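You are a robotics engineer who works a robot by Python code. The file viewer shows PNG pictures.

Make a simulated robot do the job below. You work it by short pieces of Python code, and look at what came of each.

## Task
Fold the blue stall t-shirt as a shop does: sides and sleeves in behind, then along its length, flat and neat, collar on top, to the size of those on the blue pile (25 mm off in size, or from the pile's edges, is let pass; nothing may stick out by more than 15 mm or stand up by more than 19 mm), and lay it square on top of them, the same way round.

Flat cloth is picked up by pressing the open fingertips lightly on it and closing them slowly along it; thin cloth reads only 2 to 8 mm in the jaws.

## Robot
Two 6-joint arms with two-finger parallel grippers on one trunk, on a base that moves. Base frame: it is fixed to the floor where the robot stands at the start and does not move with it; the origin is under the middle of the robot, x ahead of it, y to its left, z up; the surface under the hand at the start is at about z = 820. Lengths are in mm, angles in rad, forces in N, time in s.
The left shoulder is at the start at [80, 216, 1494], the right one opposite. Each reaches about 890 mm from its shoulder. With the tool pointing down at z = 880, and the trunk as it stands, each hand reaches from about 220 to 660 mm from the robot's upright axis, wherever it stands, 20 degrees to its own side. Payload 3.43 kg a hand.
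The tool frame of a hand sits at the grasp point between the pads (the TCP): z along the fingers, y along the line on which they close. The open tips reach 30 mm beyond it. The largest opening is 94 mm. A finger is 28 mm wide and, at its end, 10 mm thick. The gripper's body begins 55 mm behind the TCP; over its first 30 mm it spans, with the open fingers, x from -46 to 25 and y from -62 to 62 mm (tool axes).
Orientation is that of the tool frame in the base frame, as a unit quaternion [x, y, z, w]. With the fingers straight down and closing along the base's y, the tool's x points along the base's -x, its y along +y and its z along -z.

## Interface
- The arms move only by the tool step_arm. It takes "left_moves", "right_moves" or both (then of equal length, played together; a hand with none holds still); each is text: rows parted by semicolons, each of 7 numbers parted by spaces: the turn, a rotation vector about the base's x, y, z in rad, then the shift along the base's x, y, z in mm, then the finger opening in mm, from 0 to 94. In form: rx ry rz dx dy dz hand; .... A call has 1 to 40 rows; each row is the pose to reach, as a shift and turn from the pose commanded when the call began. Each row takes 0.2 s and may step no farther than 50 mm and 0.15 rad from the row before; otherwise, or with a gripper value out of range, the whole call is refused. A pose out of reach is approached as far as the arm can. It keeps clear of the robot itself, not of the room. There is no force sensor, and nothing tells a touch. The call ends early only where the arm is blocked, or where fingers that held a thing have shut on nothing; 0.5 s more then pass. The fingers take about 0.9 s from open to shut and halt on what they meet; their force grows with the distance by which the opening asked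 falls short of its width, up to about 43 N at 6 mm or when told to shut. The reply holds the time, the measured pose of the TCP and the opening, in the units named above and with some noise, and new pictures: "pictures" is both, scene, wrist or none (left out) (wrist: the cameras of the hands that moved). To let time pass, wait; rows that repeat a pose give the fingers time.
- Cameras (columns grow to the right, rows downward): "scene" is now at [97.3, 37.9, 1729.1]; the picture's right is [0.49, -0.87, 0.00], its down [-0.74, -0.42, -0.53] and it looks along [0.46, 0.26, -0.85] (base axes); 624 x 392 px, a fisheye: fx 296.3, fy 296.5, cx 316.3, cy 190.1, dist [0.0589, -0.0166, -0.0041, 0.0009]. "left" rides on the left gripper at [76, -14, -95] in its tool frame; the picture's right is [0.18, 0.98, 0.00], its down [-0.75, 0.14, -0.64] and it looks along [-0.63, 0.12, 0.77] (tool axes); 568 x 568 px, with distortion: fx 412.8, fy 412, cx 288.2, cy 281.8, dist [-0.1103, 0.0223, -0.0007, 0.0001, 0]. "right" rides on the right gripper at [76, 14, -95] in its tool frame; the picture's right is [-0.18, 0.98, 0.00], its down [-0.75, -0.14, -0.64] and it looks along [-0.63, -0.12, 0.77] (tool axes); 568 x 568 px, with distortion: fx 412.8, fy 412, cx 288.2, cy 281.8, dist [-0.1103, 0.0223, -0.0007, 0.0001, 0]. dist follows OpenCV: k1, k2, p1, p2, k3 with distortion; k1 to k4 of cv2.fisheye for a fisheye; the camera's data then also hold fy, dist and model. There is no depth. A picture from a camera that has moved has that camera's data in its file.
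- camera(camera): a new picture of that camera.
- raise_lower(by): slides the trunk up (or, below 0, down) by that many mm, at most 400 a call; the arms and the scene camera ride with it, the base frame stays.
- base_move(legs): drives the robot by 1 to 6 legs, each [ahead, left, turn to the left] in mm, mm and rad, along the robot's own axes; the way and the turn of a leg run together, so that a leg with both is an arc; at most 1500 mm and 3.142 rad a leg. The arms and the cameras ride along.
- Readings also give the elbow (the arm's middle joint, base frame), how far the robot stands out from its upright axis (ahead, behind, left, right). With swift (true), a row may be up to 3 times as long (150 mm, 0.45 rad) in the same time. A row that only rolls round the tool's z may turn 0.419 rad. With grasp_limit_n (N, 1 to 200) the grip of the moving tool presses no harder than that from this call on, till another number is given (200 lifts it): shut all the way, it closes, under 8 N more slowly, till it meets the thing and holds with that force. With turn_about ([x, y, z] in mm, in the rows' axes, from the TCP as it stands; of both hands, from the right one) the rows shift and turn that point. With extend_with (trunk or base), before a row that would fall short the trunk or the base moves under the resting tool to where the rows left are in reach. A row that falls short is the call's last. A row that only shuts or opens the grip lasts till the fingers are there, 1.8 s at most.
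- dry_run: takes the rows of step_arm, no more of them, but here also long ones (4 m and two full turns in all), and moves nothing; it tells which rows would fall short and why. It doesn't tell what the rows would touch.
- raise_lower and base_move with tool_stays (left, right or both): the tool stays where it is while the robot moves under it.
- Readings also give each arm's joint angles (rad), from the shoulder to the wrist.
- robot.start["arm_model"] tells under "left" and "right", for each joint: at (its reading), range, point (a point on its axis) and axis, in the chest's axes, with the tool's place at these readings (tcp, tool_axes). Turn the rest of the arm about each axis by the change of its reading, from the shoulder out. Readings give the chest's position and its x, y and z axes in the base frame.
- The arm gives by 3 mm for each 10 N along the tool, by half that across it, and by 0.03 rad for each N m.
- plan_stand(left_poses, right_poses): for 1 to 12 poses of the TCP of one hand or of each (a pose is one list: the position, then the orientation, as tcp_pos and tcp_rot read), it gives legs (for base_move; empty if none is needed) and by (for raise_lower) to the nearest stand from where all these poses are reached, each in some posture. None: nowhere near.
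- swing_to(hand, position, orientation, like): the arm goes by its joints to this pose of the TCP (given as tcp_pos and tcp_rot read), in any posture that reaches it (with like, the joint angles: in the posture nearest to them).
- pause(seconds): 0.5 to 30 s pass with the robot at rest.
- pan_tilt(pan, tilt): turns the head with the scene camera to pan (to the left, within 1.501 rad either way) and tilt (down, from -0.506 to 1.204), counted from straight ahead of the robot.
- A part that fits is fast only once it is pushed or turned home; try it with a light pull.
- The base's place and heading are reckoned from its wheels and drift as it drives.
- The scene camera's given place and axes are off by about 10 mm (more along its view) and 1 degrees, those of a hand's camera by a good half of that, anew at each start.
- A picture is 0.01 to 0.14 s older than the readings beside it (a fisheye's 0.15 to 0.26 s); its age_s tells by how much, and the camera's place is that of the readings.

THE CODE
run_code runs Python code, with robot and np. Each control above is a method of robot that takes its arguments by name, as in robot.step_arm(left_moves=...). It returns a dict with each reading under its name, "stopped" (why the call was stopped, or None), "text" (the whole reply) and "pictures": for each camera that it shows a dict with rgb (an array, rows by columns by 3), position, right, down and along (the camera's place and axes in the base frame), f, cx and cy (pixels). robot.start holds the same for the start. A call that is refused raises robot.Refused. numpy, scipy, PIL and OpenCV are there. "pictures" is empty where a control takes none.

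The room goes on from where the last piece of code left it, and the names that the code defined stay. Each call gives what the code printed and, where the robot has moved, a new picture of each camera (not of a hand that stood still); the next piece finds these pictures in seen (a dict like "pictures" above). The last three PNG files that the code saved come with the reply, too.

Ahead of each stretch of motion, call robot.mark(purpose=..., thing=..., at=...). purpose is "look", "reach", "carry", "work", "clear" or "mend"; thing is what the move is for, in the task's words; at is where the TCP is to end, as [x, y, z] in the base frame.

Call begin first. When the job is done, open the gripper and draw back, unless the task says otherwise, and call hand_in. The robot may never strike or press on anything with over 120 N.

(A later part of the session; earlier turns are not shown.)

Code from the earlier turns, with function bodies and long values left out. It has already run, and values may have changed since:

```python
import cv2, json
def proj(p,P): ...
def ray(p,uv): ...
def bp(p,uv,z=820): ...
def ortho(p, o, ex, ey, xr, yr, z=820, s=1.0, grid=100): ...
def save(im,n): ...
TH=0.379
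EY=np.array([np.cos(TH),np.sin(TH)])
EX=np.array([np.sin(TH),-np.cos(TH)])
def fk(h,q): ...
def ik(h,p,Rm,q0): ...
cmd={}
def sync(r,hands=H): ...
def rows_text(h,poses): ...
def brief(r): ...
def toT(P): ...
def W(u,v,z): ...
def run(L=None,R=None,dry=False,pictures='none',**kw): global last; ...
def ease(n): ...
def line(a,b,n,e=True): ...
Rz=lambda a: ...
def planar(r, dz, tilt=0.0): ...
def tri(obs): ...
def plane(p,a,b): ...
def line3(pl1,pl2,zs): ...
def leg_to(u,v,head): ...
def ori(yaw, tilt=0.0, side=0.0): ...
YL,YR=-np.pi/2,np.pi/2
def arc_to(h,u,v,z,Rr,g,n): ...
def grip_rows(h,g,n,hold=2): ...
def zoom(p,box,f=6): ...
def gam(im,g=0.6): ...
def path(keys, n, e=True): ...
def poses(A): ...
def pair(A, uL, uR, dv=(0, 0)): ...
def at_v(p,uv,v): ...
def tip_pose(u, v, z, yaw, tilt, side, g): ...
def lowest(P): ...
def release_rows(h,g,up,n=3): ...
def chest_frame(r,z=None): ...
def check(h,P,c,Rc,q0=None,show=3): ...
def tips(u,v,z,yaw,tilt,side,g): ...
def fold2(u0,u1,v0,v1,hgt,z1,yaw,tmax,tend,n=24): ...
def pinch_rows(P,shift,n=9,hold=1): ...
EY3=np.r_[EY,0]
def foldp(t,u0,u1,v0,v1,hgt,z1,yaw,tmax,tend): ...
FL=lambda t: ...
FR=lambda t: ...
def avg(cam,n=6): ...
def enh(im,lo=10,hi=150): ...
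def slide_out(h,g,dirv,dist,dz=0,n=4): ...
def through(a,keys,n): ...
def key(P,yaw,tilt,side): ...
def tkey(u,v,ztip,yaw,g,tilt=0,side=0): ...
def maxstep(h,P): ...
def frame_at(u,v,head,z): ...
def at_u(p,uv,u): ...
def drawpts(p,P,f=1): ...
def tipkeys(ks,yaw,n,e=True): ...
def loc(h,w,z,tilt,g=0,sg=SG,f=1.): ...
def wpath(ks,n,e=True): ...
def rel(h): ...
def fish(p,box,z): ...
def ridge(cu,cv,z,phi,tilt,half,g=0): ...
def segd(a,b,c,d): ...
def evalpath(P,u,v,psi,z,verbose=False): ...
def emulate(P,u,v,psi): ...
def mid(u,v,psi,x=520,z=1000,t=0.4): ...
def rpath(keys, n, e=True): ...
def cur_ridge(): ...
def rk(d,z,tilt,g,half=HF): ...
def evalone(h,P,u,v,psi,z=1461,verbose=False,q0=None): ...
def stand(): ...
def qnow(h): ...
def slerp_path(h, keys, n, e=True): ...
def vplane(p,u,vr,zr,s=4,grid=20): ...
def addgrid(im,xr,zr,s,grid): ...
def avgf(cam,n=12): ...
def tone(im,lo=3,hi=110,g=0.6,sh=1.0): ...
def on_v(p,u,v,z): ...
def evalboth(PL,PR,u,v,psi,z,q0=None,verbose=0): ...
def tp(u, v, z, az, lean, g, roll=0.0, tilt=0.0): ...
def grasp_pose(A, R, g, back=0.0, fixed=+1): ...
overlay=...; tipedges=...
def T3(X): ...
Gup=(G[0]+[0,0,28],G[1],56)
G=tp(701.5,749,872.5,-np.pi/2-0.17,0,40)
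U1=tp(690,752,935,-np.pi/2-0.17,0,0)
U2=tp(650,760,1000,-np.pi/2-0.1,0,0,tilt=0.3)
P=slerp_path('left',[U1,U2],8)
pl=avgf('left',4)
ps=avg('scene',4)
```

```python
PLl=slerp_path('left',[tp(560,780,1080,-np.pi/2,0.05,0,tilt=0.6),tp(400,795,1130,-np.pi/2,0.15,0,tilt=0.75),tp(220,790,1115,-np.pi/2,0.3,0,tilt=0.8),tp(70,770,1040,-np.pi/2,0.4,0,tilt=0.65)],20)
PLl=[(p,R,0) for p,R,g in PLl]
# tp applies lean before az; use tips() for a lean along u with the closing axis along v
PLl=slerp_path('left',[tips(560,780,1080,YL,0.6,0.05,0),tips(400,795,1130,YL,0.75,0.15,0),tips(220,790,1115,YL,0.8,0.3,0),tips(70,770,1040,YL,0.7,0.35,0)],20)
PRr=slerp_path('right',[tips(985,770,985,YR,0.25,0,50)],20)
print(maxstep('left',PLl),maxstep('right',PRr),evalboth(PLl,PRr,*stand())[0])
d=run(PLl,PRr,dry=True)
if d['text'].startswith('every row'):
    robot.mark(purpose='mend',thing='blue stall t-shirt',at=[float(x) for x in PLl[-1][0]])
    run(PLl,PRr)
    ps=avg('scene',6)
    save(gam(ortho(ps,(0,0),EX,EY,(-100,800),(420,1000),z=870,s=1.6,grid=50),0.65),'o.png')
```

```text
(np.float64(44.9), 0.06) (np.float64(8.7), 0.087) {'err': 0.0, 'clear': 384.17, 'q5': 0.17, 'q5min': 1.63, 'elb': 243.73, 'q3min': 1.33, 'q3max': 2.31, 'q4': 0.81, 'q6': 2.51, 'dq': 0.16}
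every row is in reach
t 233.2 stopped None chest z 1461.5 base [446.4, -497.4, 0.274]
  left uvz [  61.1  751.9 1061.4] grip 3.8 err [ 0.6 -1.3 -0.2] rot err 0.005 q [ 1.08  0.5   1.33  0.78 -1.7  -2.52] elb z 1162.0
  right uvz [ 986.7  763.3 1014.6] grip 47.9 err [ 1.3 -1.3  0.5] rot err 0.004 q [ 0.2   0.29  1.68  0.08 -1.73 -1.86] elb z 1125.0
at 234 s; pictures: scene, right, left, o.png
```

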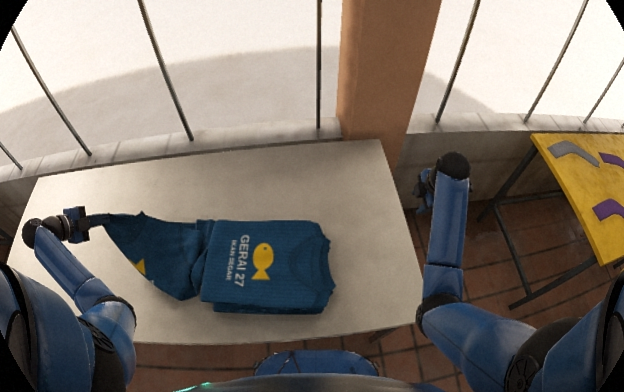

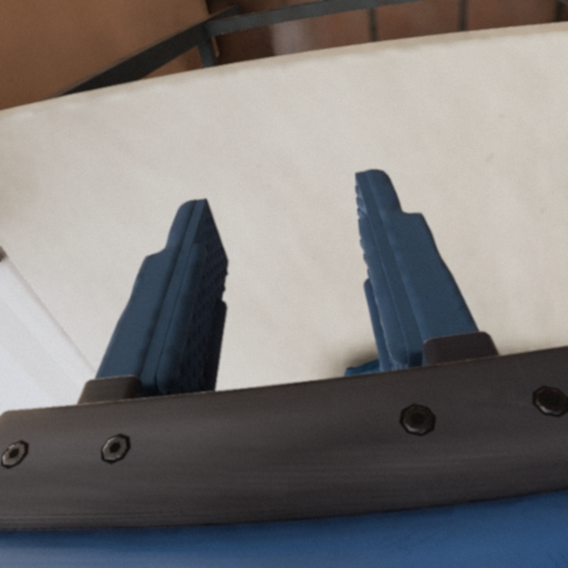

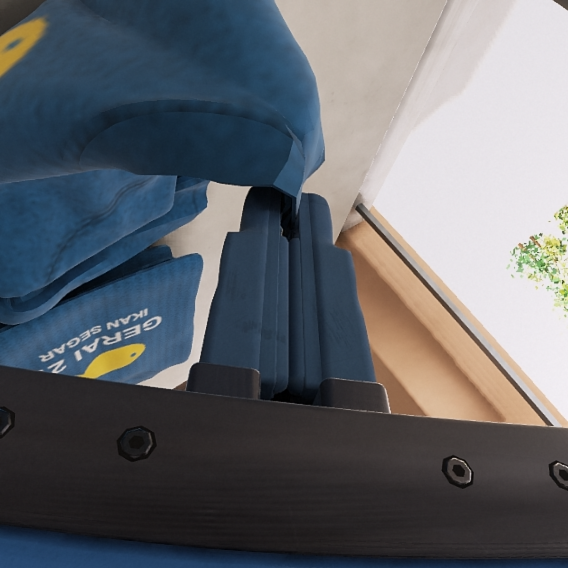

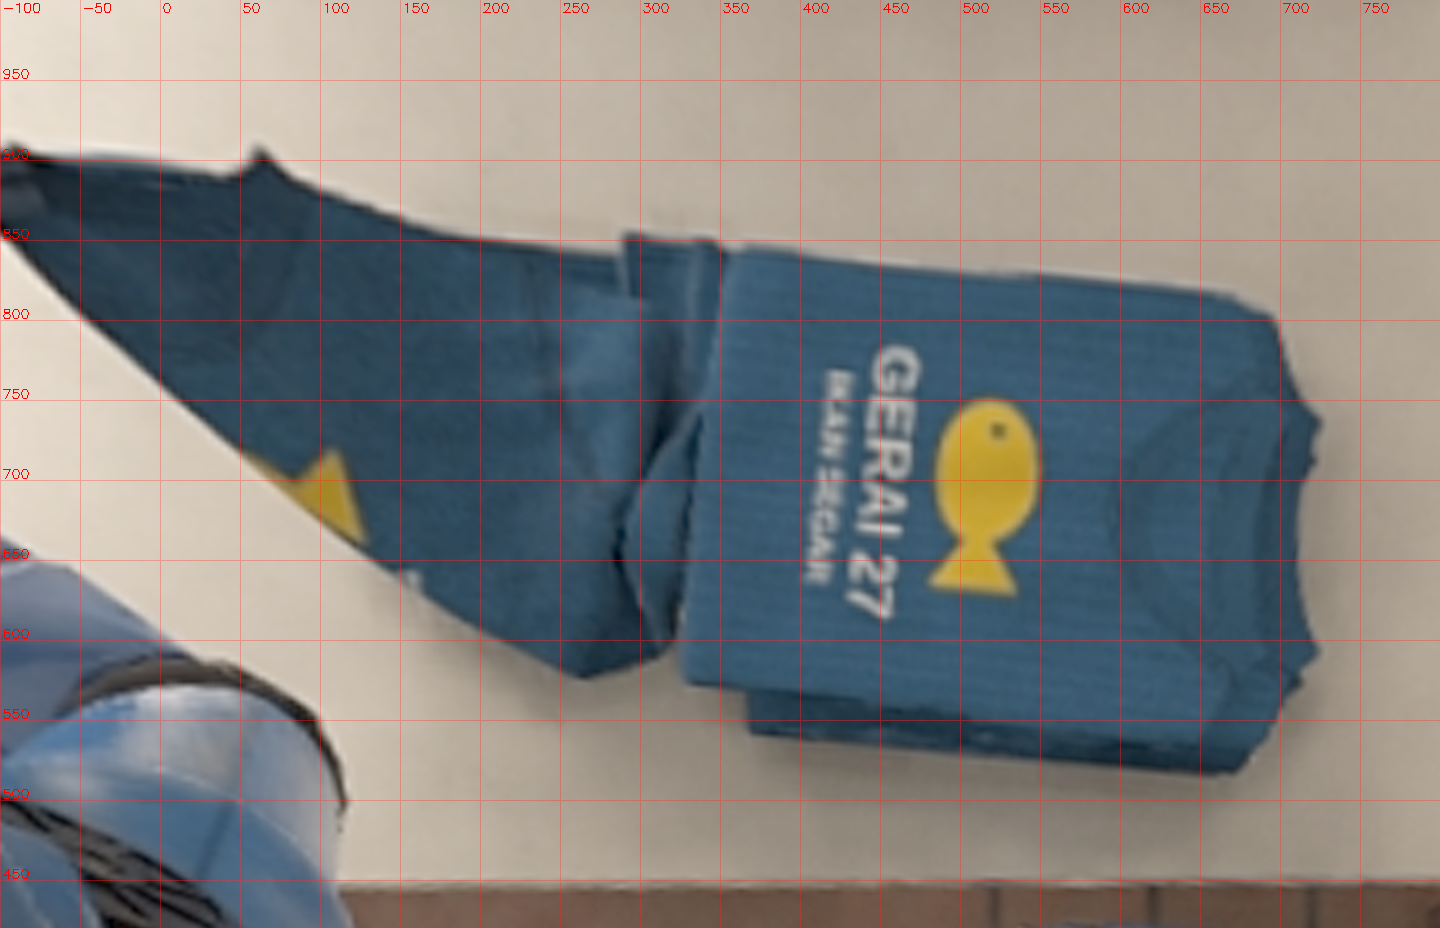

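```python
v3=dict(s=ps)
leg=leg_to(20,228,TH); print(leg)
robot.mark(purpose='mend',thing='blue stall t-shirt',at=[float(x) for x in W(-590,690,1061)])
r=robot.base_move(legs=[leg]); last=r; sync(r); brief(r); print(stand())
ps=avg('scene',8); pr=avg('right',4); pl=avg('left',4)
save(gam(ortho(ps,(0,0),EX,EY,(-650,450),(420,1050),z=825,s=1.5,grid=50),0.65),'o.png')
save(np.hstack([pl['rgb'],gam(pr['rgb'],0.6)]),'w.png')
```

```text
[-34.6, 606.6, 0.105]
t 238.1 stopped None chest z 1461.5 base [214.4, 70.7, 0.381]
  left uvz [-606.5  686.  1061.8] grip 3.8 err [0. 0. 0.] rot err 0.000 q [ 1.08  0.5   1.33  0.78 -1.7  -2.52] elb z 1162.0
  right uvz [ 311.9  797.2 1013.8] grip 47.9 err [0. 0. 0.] rot err 0.000 q [ 0.2   0.29  1.68  0.08 -1.73 -1.86] elb z 1125.0
(np.float64(13.643422235005195), np.float64(225.34353114681898), 0.0020000000000000018, 1461.5)
at 239 s; pictures: scene, right, left, o.png, w.png
```

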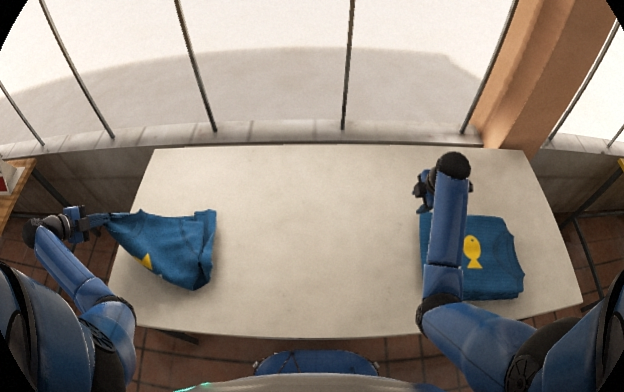

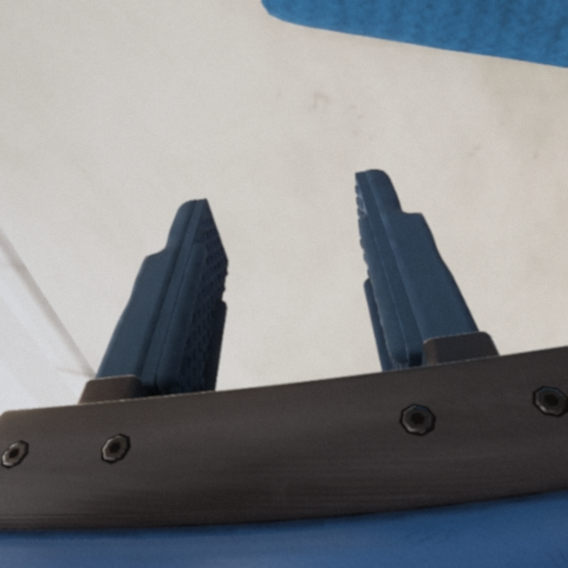

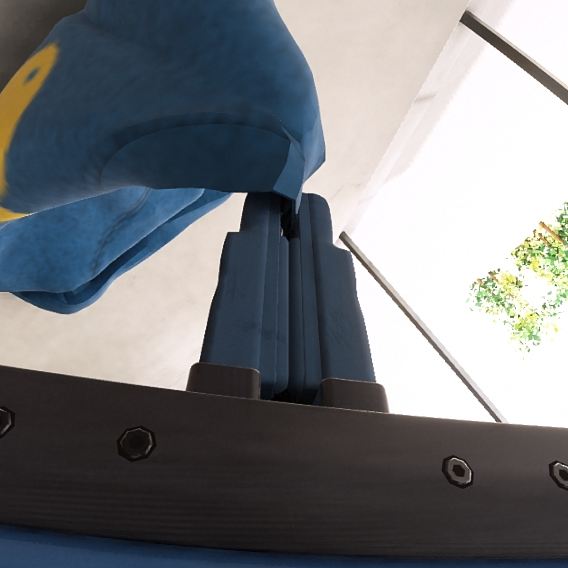

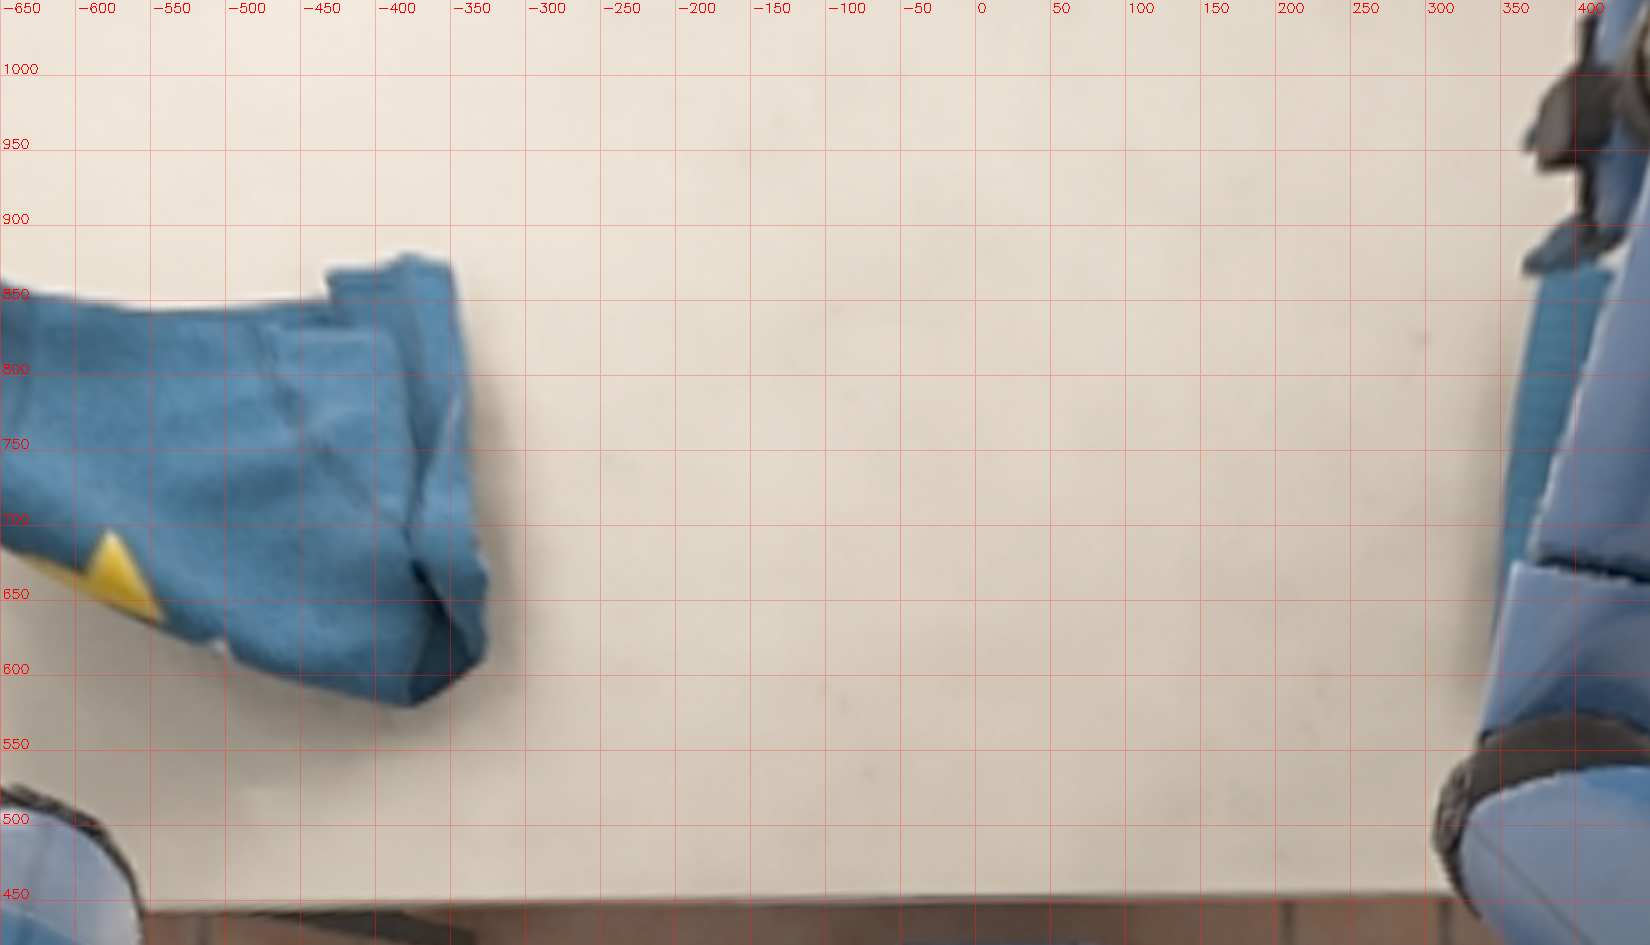

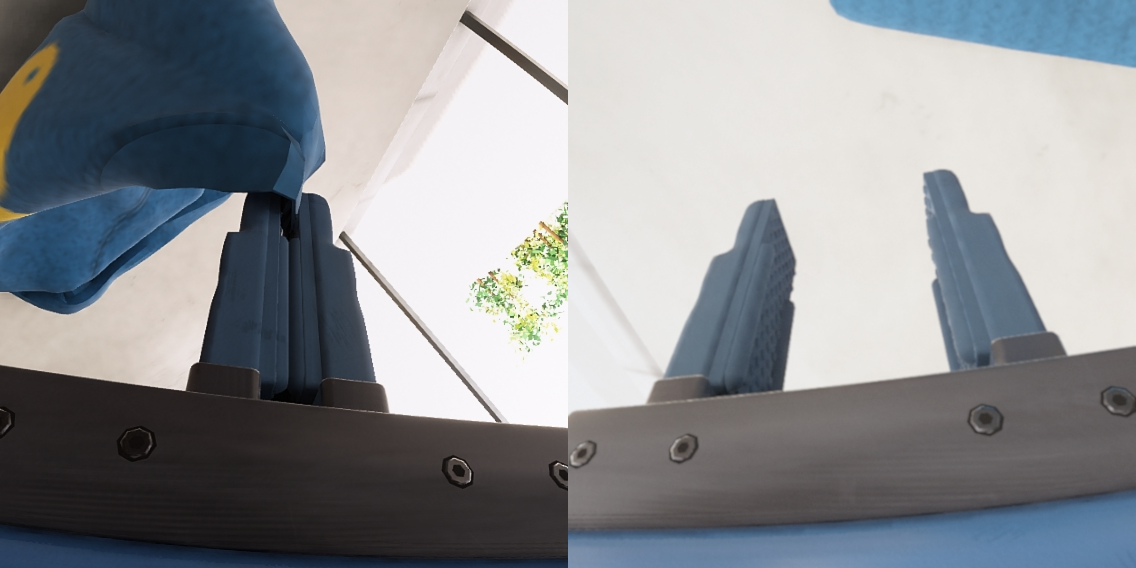

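```python
v4=dict(s=ps,l=pl,r=pr)
a=addgrid(tone(ortho(v3['s'],(0,0),EX,EY,(300,770),(480,880),z=866,s=2,grid=0),lo=10,hi=170,g=0.7,sh=1),(300,770),(480,880),2,20)
b=addgrid(tone(ortho(v4['s'],(0,0),EX,EY,(300,770),(480,880),z=866,s=2,grid=0),lo=10,hi=170,g=0.7,sh=1),(300,770),(480,880),2,20)
save(np.hstack([a,b]),'o.png')
save(addgrid(tone(ortho(v4['r'],(0,0),EX,EY,(300,420),(660,880),z=862,s=4,grid=0),lo=5,hi=200,g=0.7,sh=0.5),(300,420),(660,880),4,10),'a.png')
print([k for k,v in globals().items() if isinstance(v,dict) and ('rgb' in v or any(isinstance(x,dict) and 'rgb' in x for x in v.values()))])
```

```text
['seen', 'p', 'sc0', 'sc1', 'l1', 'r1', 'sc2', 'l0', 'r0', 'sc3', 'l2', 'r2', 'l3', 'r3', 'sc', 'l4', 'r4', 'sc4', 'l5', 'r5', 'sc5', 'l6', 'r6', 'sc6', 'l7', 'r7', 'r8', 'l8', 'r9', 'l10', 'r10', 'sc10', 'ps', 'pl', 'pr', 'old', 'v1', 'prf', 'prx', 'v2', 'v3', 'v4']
at 239 s; pictures: o.png, a.png
```

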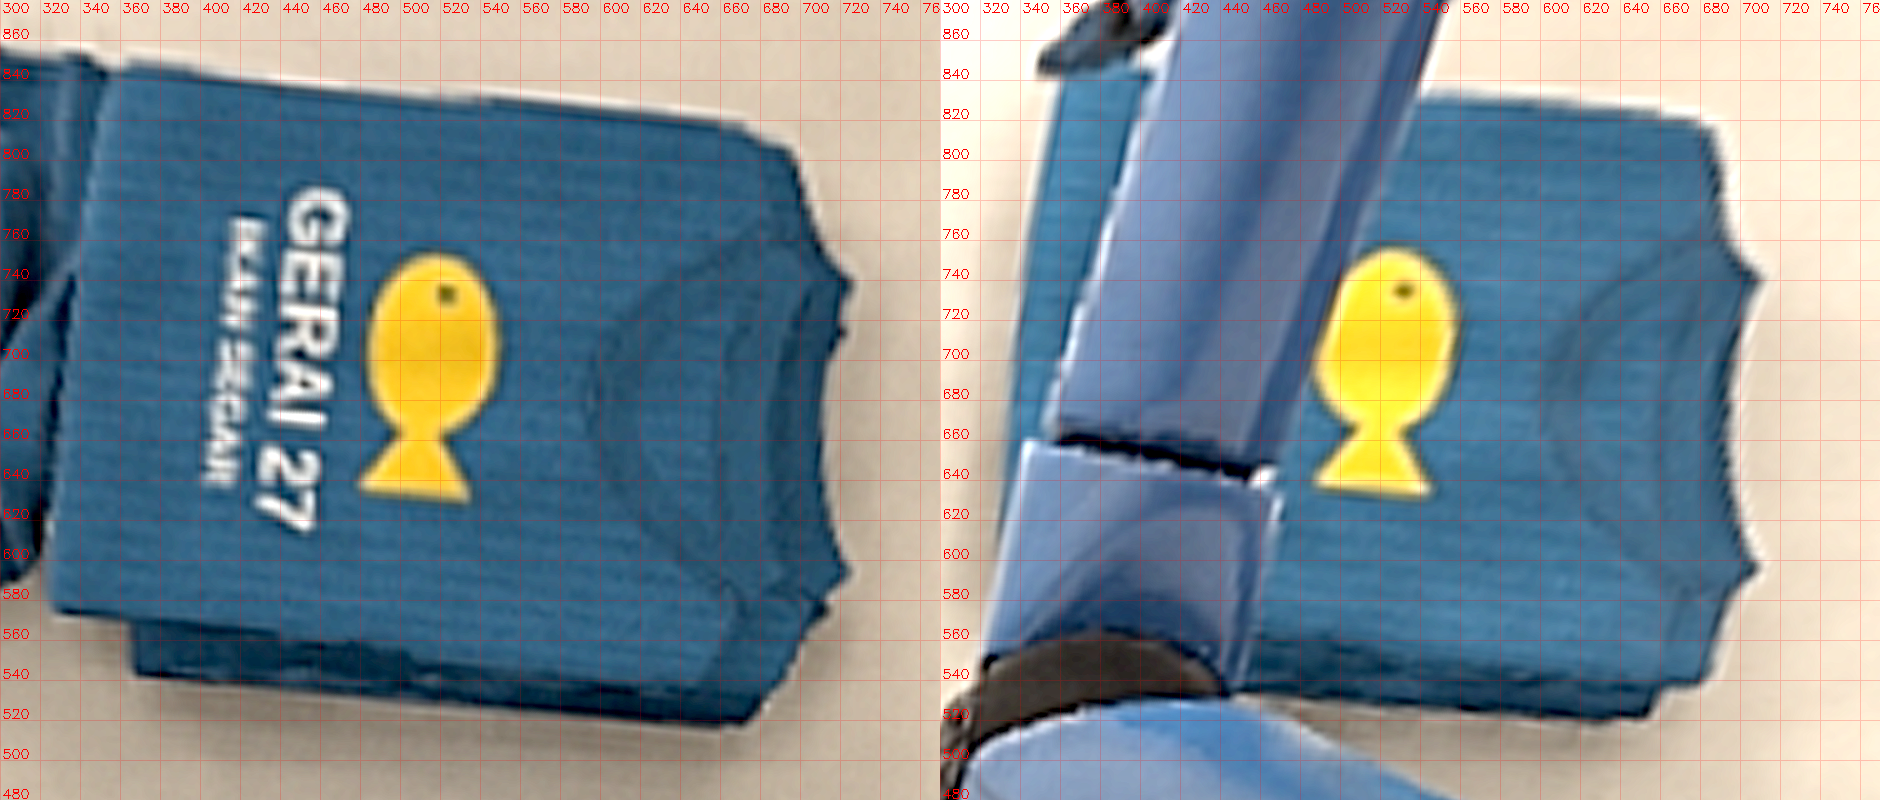

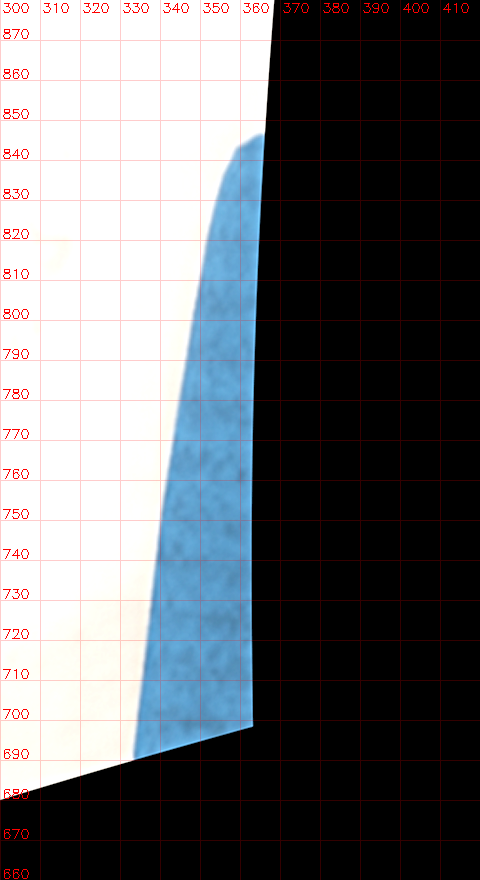

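```python
def pushpose(F,th,z,g=78):
    c=np.array(F)-14*np.array([np.cos(th),np.sin(th)]); return tp(c[0],c[1],z,th,0,g,roll=YR)
th0,th1=-0.12,-0.057
Fc=np.array([341.5,743.]); F0=Fc-18*np.array([np.cos(th0),np.sin(th0)]); F1=np.array([375.,709.])
PRr=slerp_path('right',[pushpose(F0+[-4,8],th0,915),pushpose(F0,th0,867)],8)
PRr+=line(PRr[-1],pushpose(Fc,th0,867),2,False)+line(pushpose(Fc,th0,867),pushpose(F1,th1,867),6,False)
PRr+=[PRr[-1]]
keep=cmd['right']; cmd['right']=PRr[-1]
PRr+=slerp_path('right',[pushpose(F1-[22,0],th1,880),tips(290,715,940,YR,0.1,-0.1,70),tips(200,720,960,YR,0.2,-0.3,60)],13); cmd['right']=keep
n=len(PRr)
PLl=slerp_path('left',[tips(-500,760,1200,YL,0.95,0.3,0),tips(-330,820,1420,YL,1.25,0.25,0),tips(-220,830,1620,YL,1.45,0.2,0)],n)
print(n,maxstep('left',PLl),maxstep('right',PRr),evalboth(PLl,PRr,*stand(),verbose=6)[0])
d=run(PLl,PRr,dry=True)
```

```text
0 [ 1.06  0.5   1.36  0.79 -1.71 -2.5 ] [ 0.19  0.31  1.65  0.06 -1.76 -1.81] [0, 0] 431
6 [ 0.99  0.46  1.65  0.9  -1.76 -2.33] [ 0.18  0.27  1.42 -0.   -1.69 -1.63] [0, 0] 431
12 [ 0.84  0.47  2.    0.96 -1.73 -2.03] [ 0.27  0.23  1.41 -0.   -1.64 -1.75] [0, 0] 431
18 [ 0.58  0.61  2.27  0.8  -1.71 -1.68] [ 0.26  0.17  1.54  0.   -1.71 -1.77] [0, 0] 431
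24 [ 0.35  0.9   2.32  0.58 -1.83 -1.48] [ 0.19  0.11  1.81  0.18 -1.82 -1.72] [0, 0] 431
29 [ 0.21  1.1   2.27  0.44 -1.9  -1.45] [ 0.11  0.07  1.86  0.33 -1.76 -1.62] [0, 0] 431
30 (np.float64(30.2), 0.033) (np.float64(25.4), 0.081) {'err': 0.0, 'clear': 431.2, 'q5': 0.11, 'q5min': 1.63, 'elb': 263.61, 'q3min': 1.36, 'q3max': 2.32, 'q4': 0.96, 'q6': 2.5, 'dq': 0.07}
every row is in reach
at 239 s; pictures: scene
```

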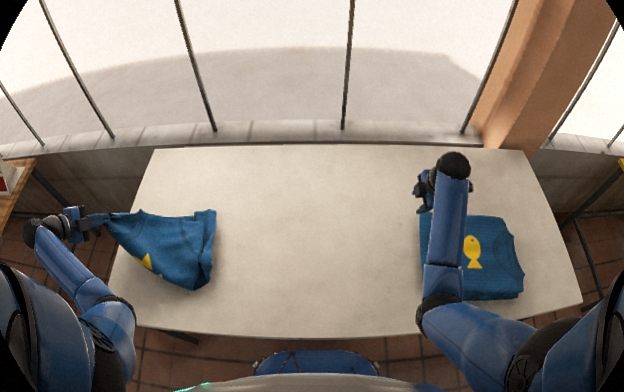

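```python
robot.mark(purpose='mend',thing='blue pile',at=[float(x) for x in pushpose(F1,th1,867)[0]])
run(PLl,PRr)
ps=avg('scene',8); pr=avg('right',4); v5=dict(s=ps,r=pr)
save(addgrid(tone(ortho(ps,(0,0),EX,EY,(300,770),(480,880),z=866,s=2,grid=0),lo=10,hi=170,g=0.7,sh=1),(300,770),(480,880),2,20),'o.png')
save(gam(zoom(ps,(130,0,400,300),4),0.7),'z.png')
```

```text
t 245.7 stopped None chest z 1461.5 base [214.2, 71.0, 0.381]
  left uvz [-226.2  800.8 1623.3] grip 4.0 err [-0.1  0.2 -0.2] rot err 0.003 q [ 0.21  1.1   2.28  0.44 -1.91 -1.44] elb z 1330.0
  right uvz [208.4 714.5 987.9] grip 59.0 err [ 0.   0.6 -0.2] rot err 0.003 q [ 0.11  0.06  1.88  0.33 -1.76 -1.62] elb z 1102.0
at 247 s; pictures: scene, right, left, o.png, z.png
```

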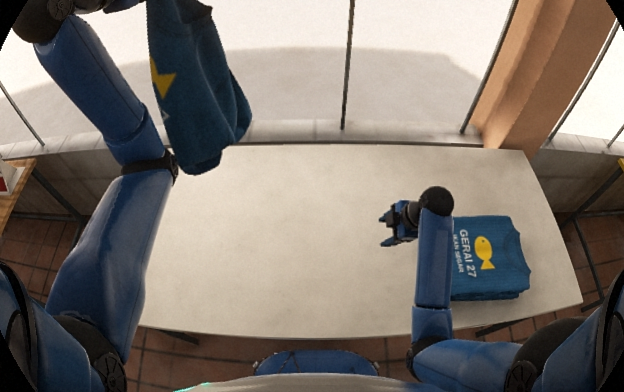

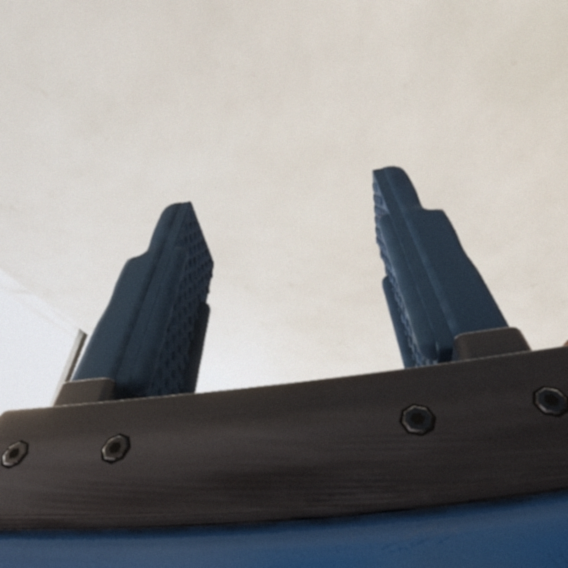

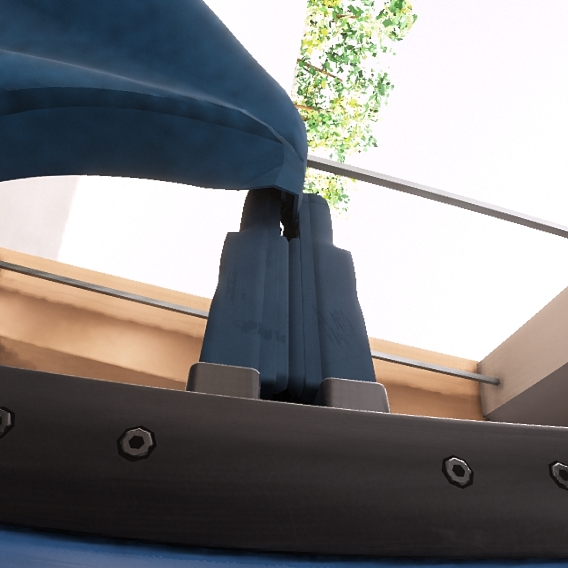

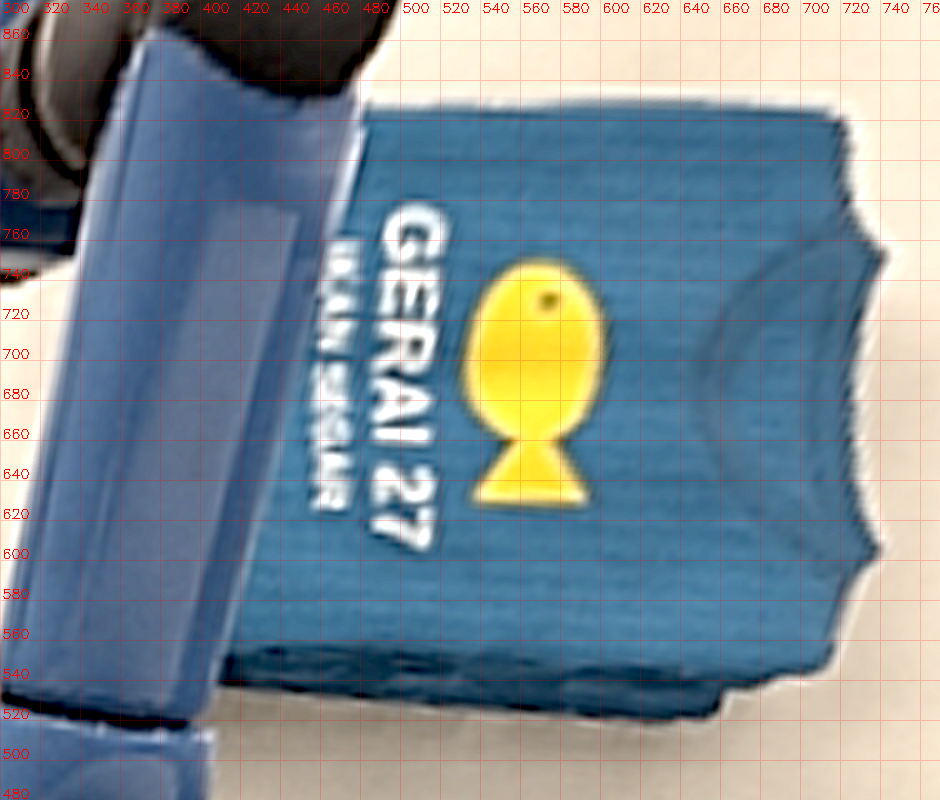

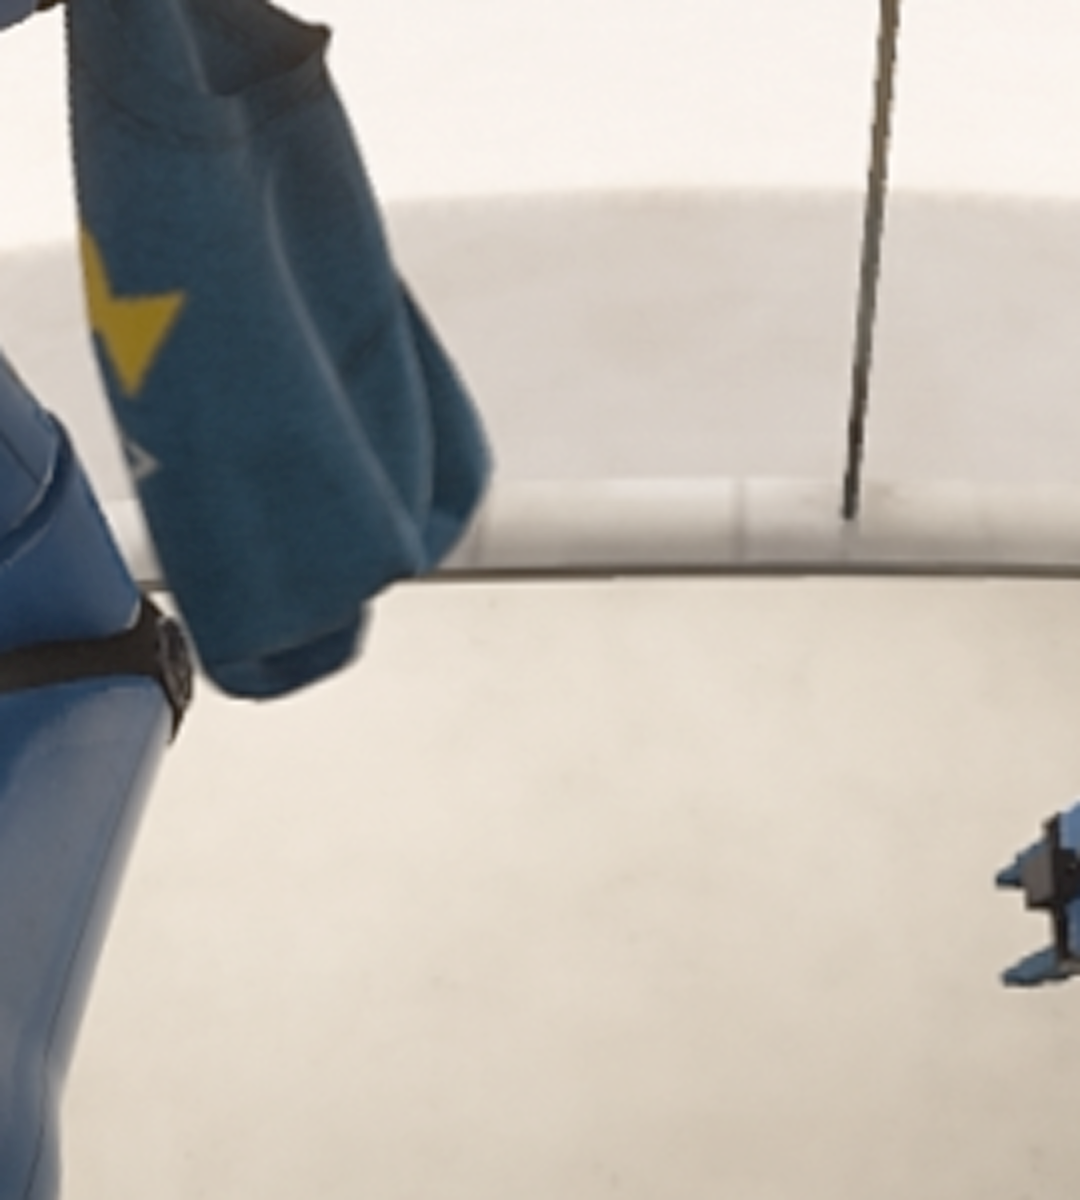

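```python
def blue(p):
    a=p['rgb'].astype(int); return (a[...,2]>a[...,0]+15)&(a[...,1]>a[...,0]+10)
def bottom(p):
    m=blue(p)[:260,185:260]; ys=np.nonzero(m.sum(1)>2)[0]; return ys.max() if len(ys) else -1
b0=bottom(ps); print(b0)
robot.mark(purpose='mend',thing='blue stall t-shirt',at=[float(x) for x in cmd['left'][0]])
for F in (6,3):
    r=run([cmd['left']]*3,grasp_limit_n=F)
    p=robot.camera(camera='scene')['pictures']['scene']; b=bottom(p); print(F,b,r['left_grip_width'])
    if abs(b-b0)>12: break
```

```text
168
t 248.0 stopped None chest z 1461.5 base [214.2, 71.0, 0.381]
  left uvz [-226.6  800.5 1622.9] grip 4.1 err [-0.6  0.5 -0.6] rot err 0.002 q [ 0.22  1.1   2.28  0.44 -1.91 -1.44] elb z 1330.0
  right uvz [208.3 714.4 987.9] grip 59.0 err [-0.1  0.6 -0.2] rot err 0.003 q [ 0.11  0.06  1.88  0.33 -1.76 -1.62] elb z 1102.0
6 169 4.1
t 248.8 stopped None chest z 1461.5 base [214.2, 71.0, 0.381]
  left uvz [-226.7  800.2 1623.2] grip 4.3 err [-0.9  0.5 -0.3] rot err 0.004 q [ 0.22  1.1   2.28  0.44 -1.91 -1.44] elb z 1331.0
  right uvz [208.4 714.5 987.9] grip 59.0 err [ 0.   0.6 -0.2] rot err 0.003 q [ 0.11  0.06  1.88  0.33 -1.76 -1.62] elb z 1102.0
3 168 4.3
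at 249 s; pictures: scene
```

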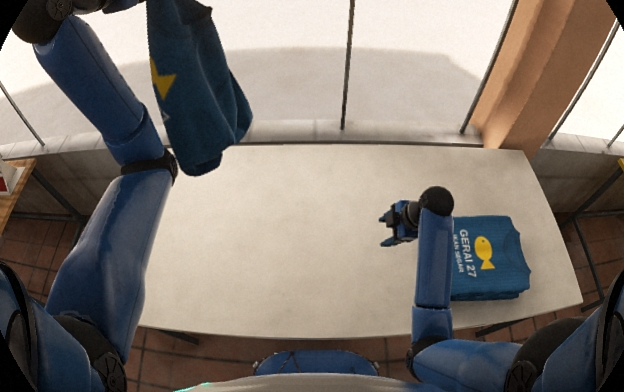

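```python
pl=avgf('left',8)
a=tone(cv2.resize(pl['rgb'][100:300,200:400],None,fx=5,fy=5,interpolation=cv2.INTER_CUBIC),lo=0,hi=110,g=0.55,sh=0.5)
save(a,'l.png')
p=avg('scene',4)
for px in ((195,174),(252,117),(212,8),(237,142)):
    d=ray(p,[px])[0]
    print(px,[T3(p['position']+d*(v-toT(p['position'])[1])/np.dot(d,EY3)).round() for v in (760,830,900)])
```

```text
(195, 174) [array([-277.,  760., 1178.]), array([-325.,  830., 1090.]), array([-374.,  900., 1003.])]
(252, 117) [array([-108.,  760., 1346.]), array([-128.,  830., 1287.]), array([-148.,  900., 1228.])]
(212, 8) [array([-137.,  760., 1558.]), array([-162.,  830., 1535.]), array([-187.,  900., 1511.])]
(237, 142) [array([-150.,  760., 1281.]), array([-177.,  830., 1211.]), array([-204.,  900., 1141.])]
at 249 s; pictures: l.png
```

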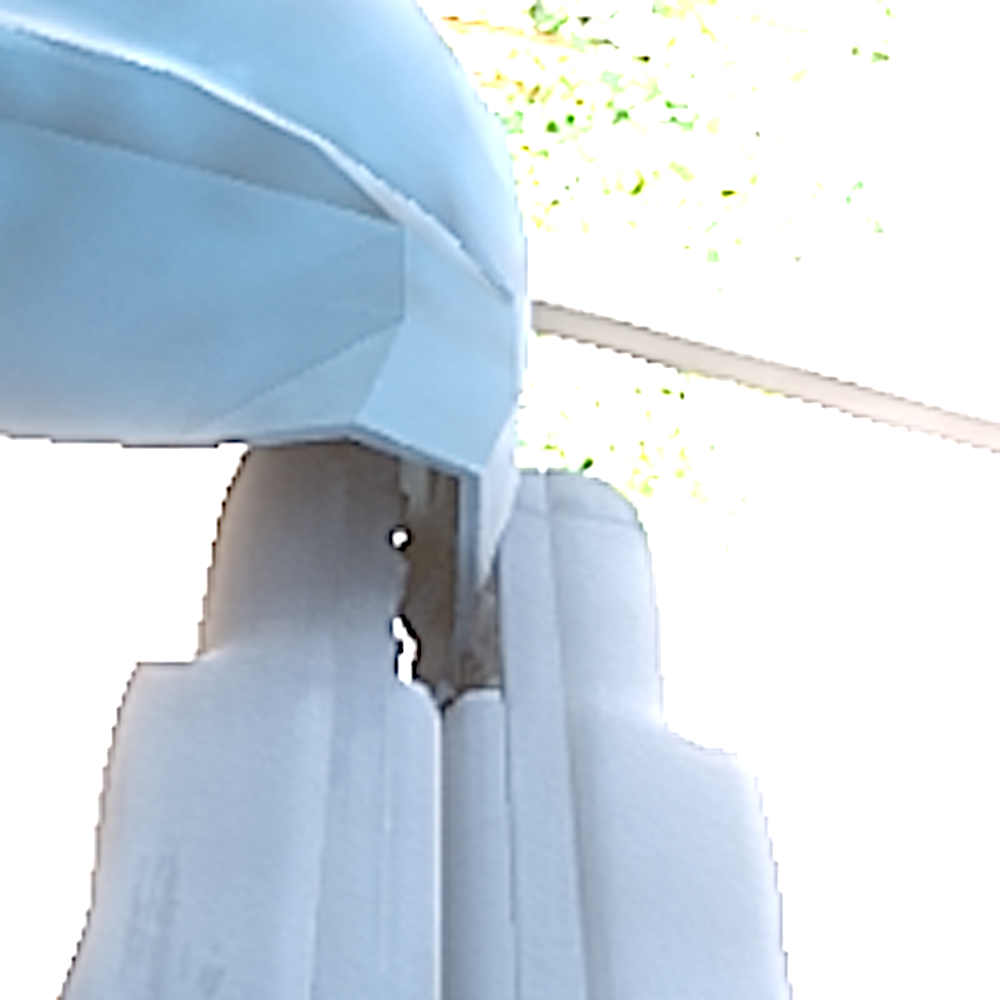

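```python
for F in (2,1.4,1):
    r=run([cmd['left']]*4,grasp_limit_n=F)
    p=robot.camera(camera='scene')['pictures']['scene']; b=bottom(p); print(F,b,r['left_grip_width'])
    if abs(b-b0)>12: break
if abs(b-b0)>12: run([cmd['left']],grasp_limit_n=200)
```

```text
t 250.3 stopped None chest z 1461.5 base [214.2, 71.0, 0.381]
  left uvz [-226.8  800.7 1623.6] grip 4.5 err [-0.4  0.8  0.1] rot err 0.005 q [ 0.22  1.1   2.28  0.44 -1.91 -1.44] elb z 1331.0
  right uvz [208.3 714.4 987.9] grip 59.0 err [-0.1  0.6 -0.2] rot err 0.003 q [ 0.11  0.06  1.88  0.33 -1.76 -1.62] elb z 1102.0
2 165 4.5
t 251.3 stopped None chest z 1461.5 base [214.2, 71.0, 0.381]
  left uvz [-225.9  800.4 1622.6] grip 4.7 err [-0.4 -0.2 -0.9] rot err 0.007 q [ 0.21  1.1   2.29  0.44 -1.9  -1.44] elb z 1329.0
  right uvz [208.3 714.4 987.9] grip 59.0 err [-0.1  0.6 -0.2] rot err 0.003 q [ 0.11  0.06  1.88  0.33 -1.76 -1.62] elb z 1102.0
1.4 168 4.7
t 252.2 stopped None chest z 1461.5 base [214.2, 71.0, 0.381]
  left uvz [-226.2  800.3 1623.3] grip 4.7 err [-0.6  0.1 -0.2] rot err 0.003 q [ 0.22  1.1   2.28  0.44 -1.91 -1.44] elb z 1331.0
  right uvz [208.3 714.4 987.9] grip 59.0 err [-0.1  0.6 -0.2] rot err 0.003 q [ 0.11  0.06  1.88  0.33 -1.76 -1.62] elb z 1102.0
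1 165 4.7
at 252 s; pictures: scene
```

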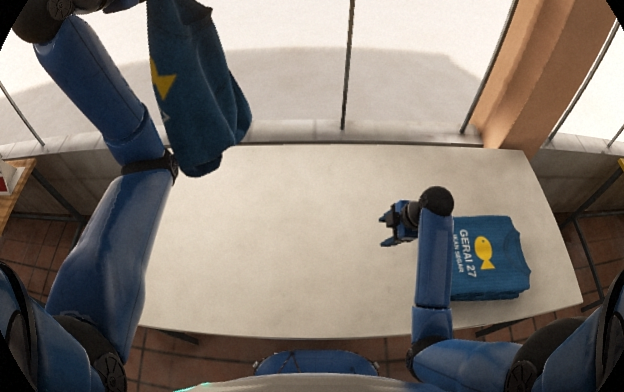

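```python
T=tp(-50,765,1575,-0.6,-1.35,60,roll=YR)
PRr=slerp_path('right',[tp(130,740,1250,-0.7,-0.9,60,roll=YR+0.3),T],22)
PLl=[cmd['left']]*22
print(maxstep('right',PRr),evalboth(PLl,PRr,*stand(),verbose=7)[0])
d=run(PLl,PRr,dry=True)
if d['text'].startswith('every row'):
    robot.mark(purpose='mend',thing='blue stall t-shirt',at=[float(x) for x in W(-160,830,1535)])
    run(PLl,PRr,grasp_limit_n=200)
    r=robot.pan_tilt(pan=0.25,tilt=0.45)
    ps=avgf('scene',8); pr=avgf('right',6); pl=avgf('left',2)
    save(tone(cv2.resize(pr['rgb'],None,fx=2,fy=2,interpolation=cv2.INTER_CUBIC),lo=0,hi=150,g=0.55,sh=0.5),'r.png')
    save(tone(cv2.resize(ps['rgb'][40:340,180:480],None,fx=4,fy=4,interpolation=cv2.INTER_CUBIC),lo=0,hi=170,g=0.6,sh=0.5),'s.png')
```

```text
0 [ 0.21  1.1   2.27  0.44 -1.9  -1.45] [ 0.12  0.07  1.9   0.35 -1.77 -1.59] [0, 0] 431
7 [ 0.21  1.1   2.27  0.44 -1.9  -1.45] [ 0.16  0.16  2.27  0.66 -1.91 -1.03] [0, 0] 431
14 [ 0.21  1.1   2.27  0.44 -1.9  -1.45] [ 0.01  0.63  2.4   0.89 -1.95 -0.26] [0, 0] 407
21 [ 0.21  1.1   2.27  0.44 -1.9  -1.45] [-0.26  1.03  2.19  0.72 -1.85  0.05] [0, 0] 266
(np.float64(37.8), 0.073) {'err': 0.0, 'clear': 265.61, 'q5': 0.05, 'q5min': 1.77, 'elb': 264.03, 'q3min': 1.9, 'q3max': 2.41, 'q4': 0.89, 'q6': 1.59, 'dq': 0.12}
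every row is in reach
t 257.1 stopped None chest z 1461.5 base [214.2, 71.0, 0.381]
  left uvz [-226.9  800.7 1622.9] grip 3.1 err [-0.5  0.8 -0.6] rot err 0.003 q [ 0.22  1.1   2.28  0.44 -1.91 -1.44] elb z 1331.0
  right uvz [ -26.7  748.4 1581.8] grip 59.0 err [-0.4  0.8  0.2] rot err 0.002 q [-0.27  1.03  2.2   0.72 -1.87  0.06] elb z 1308.0
at 260 s; pictures: scene, right, r.png, s.png
```

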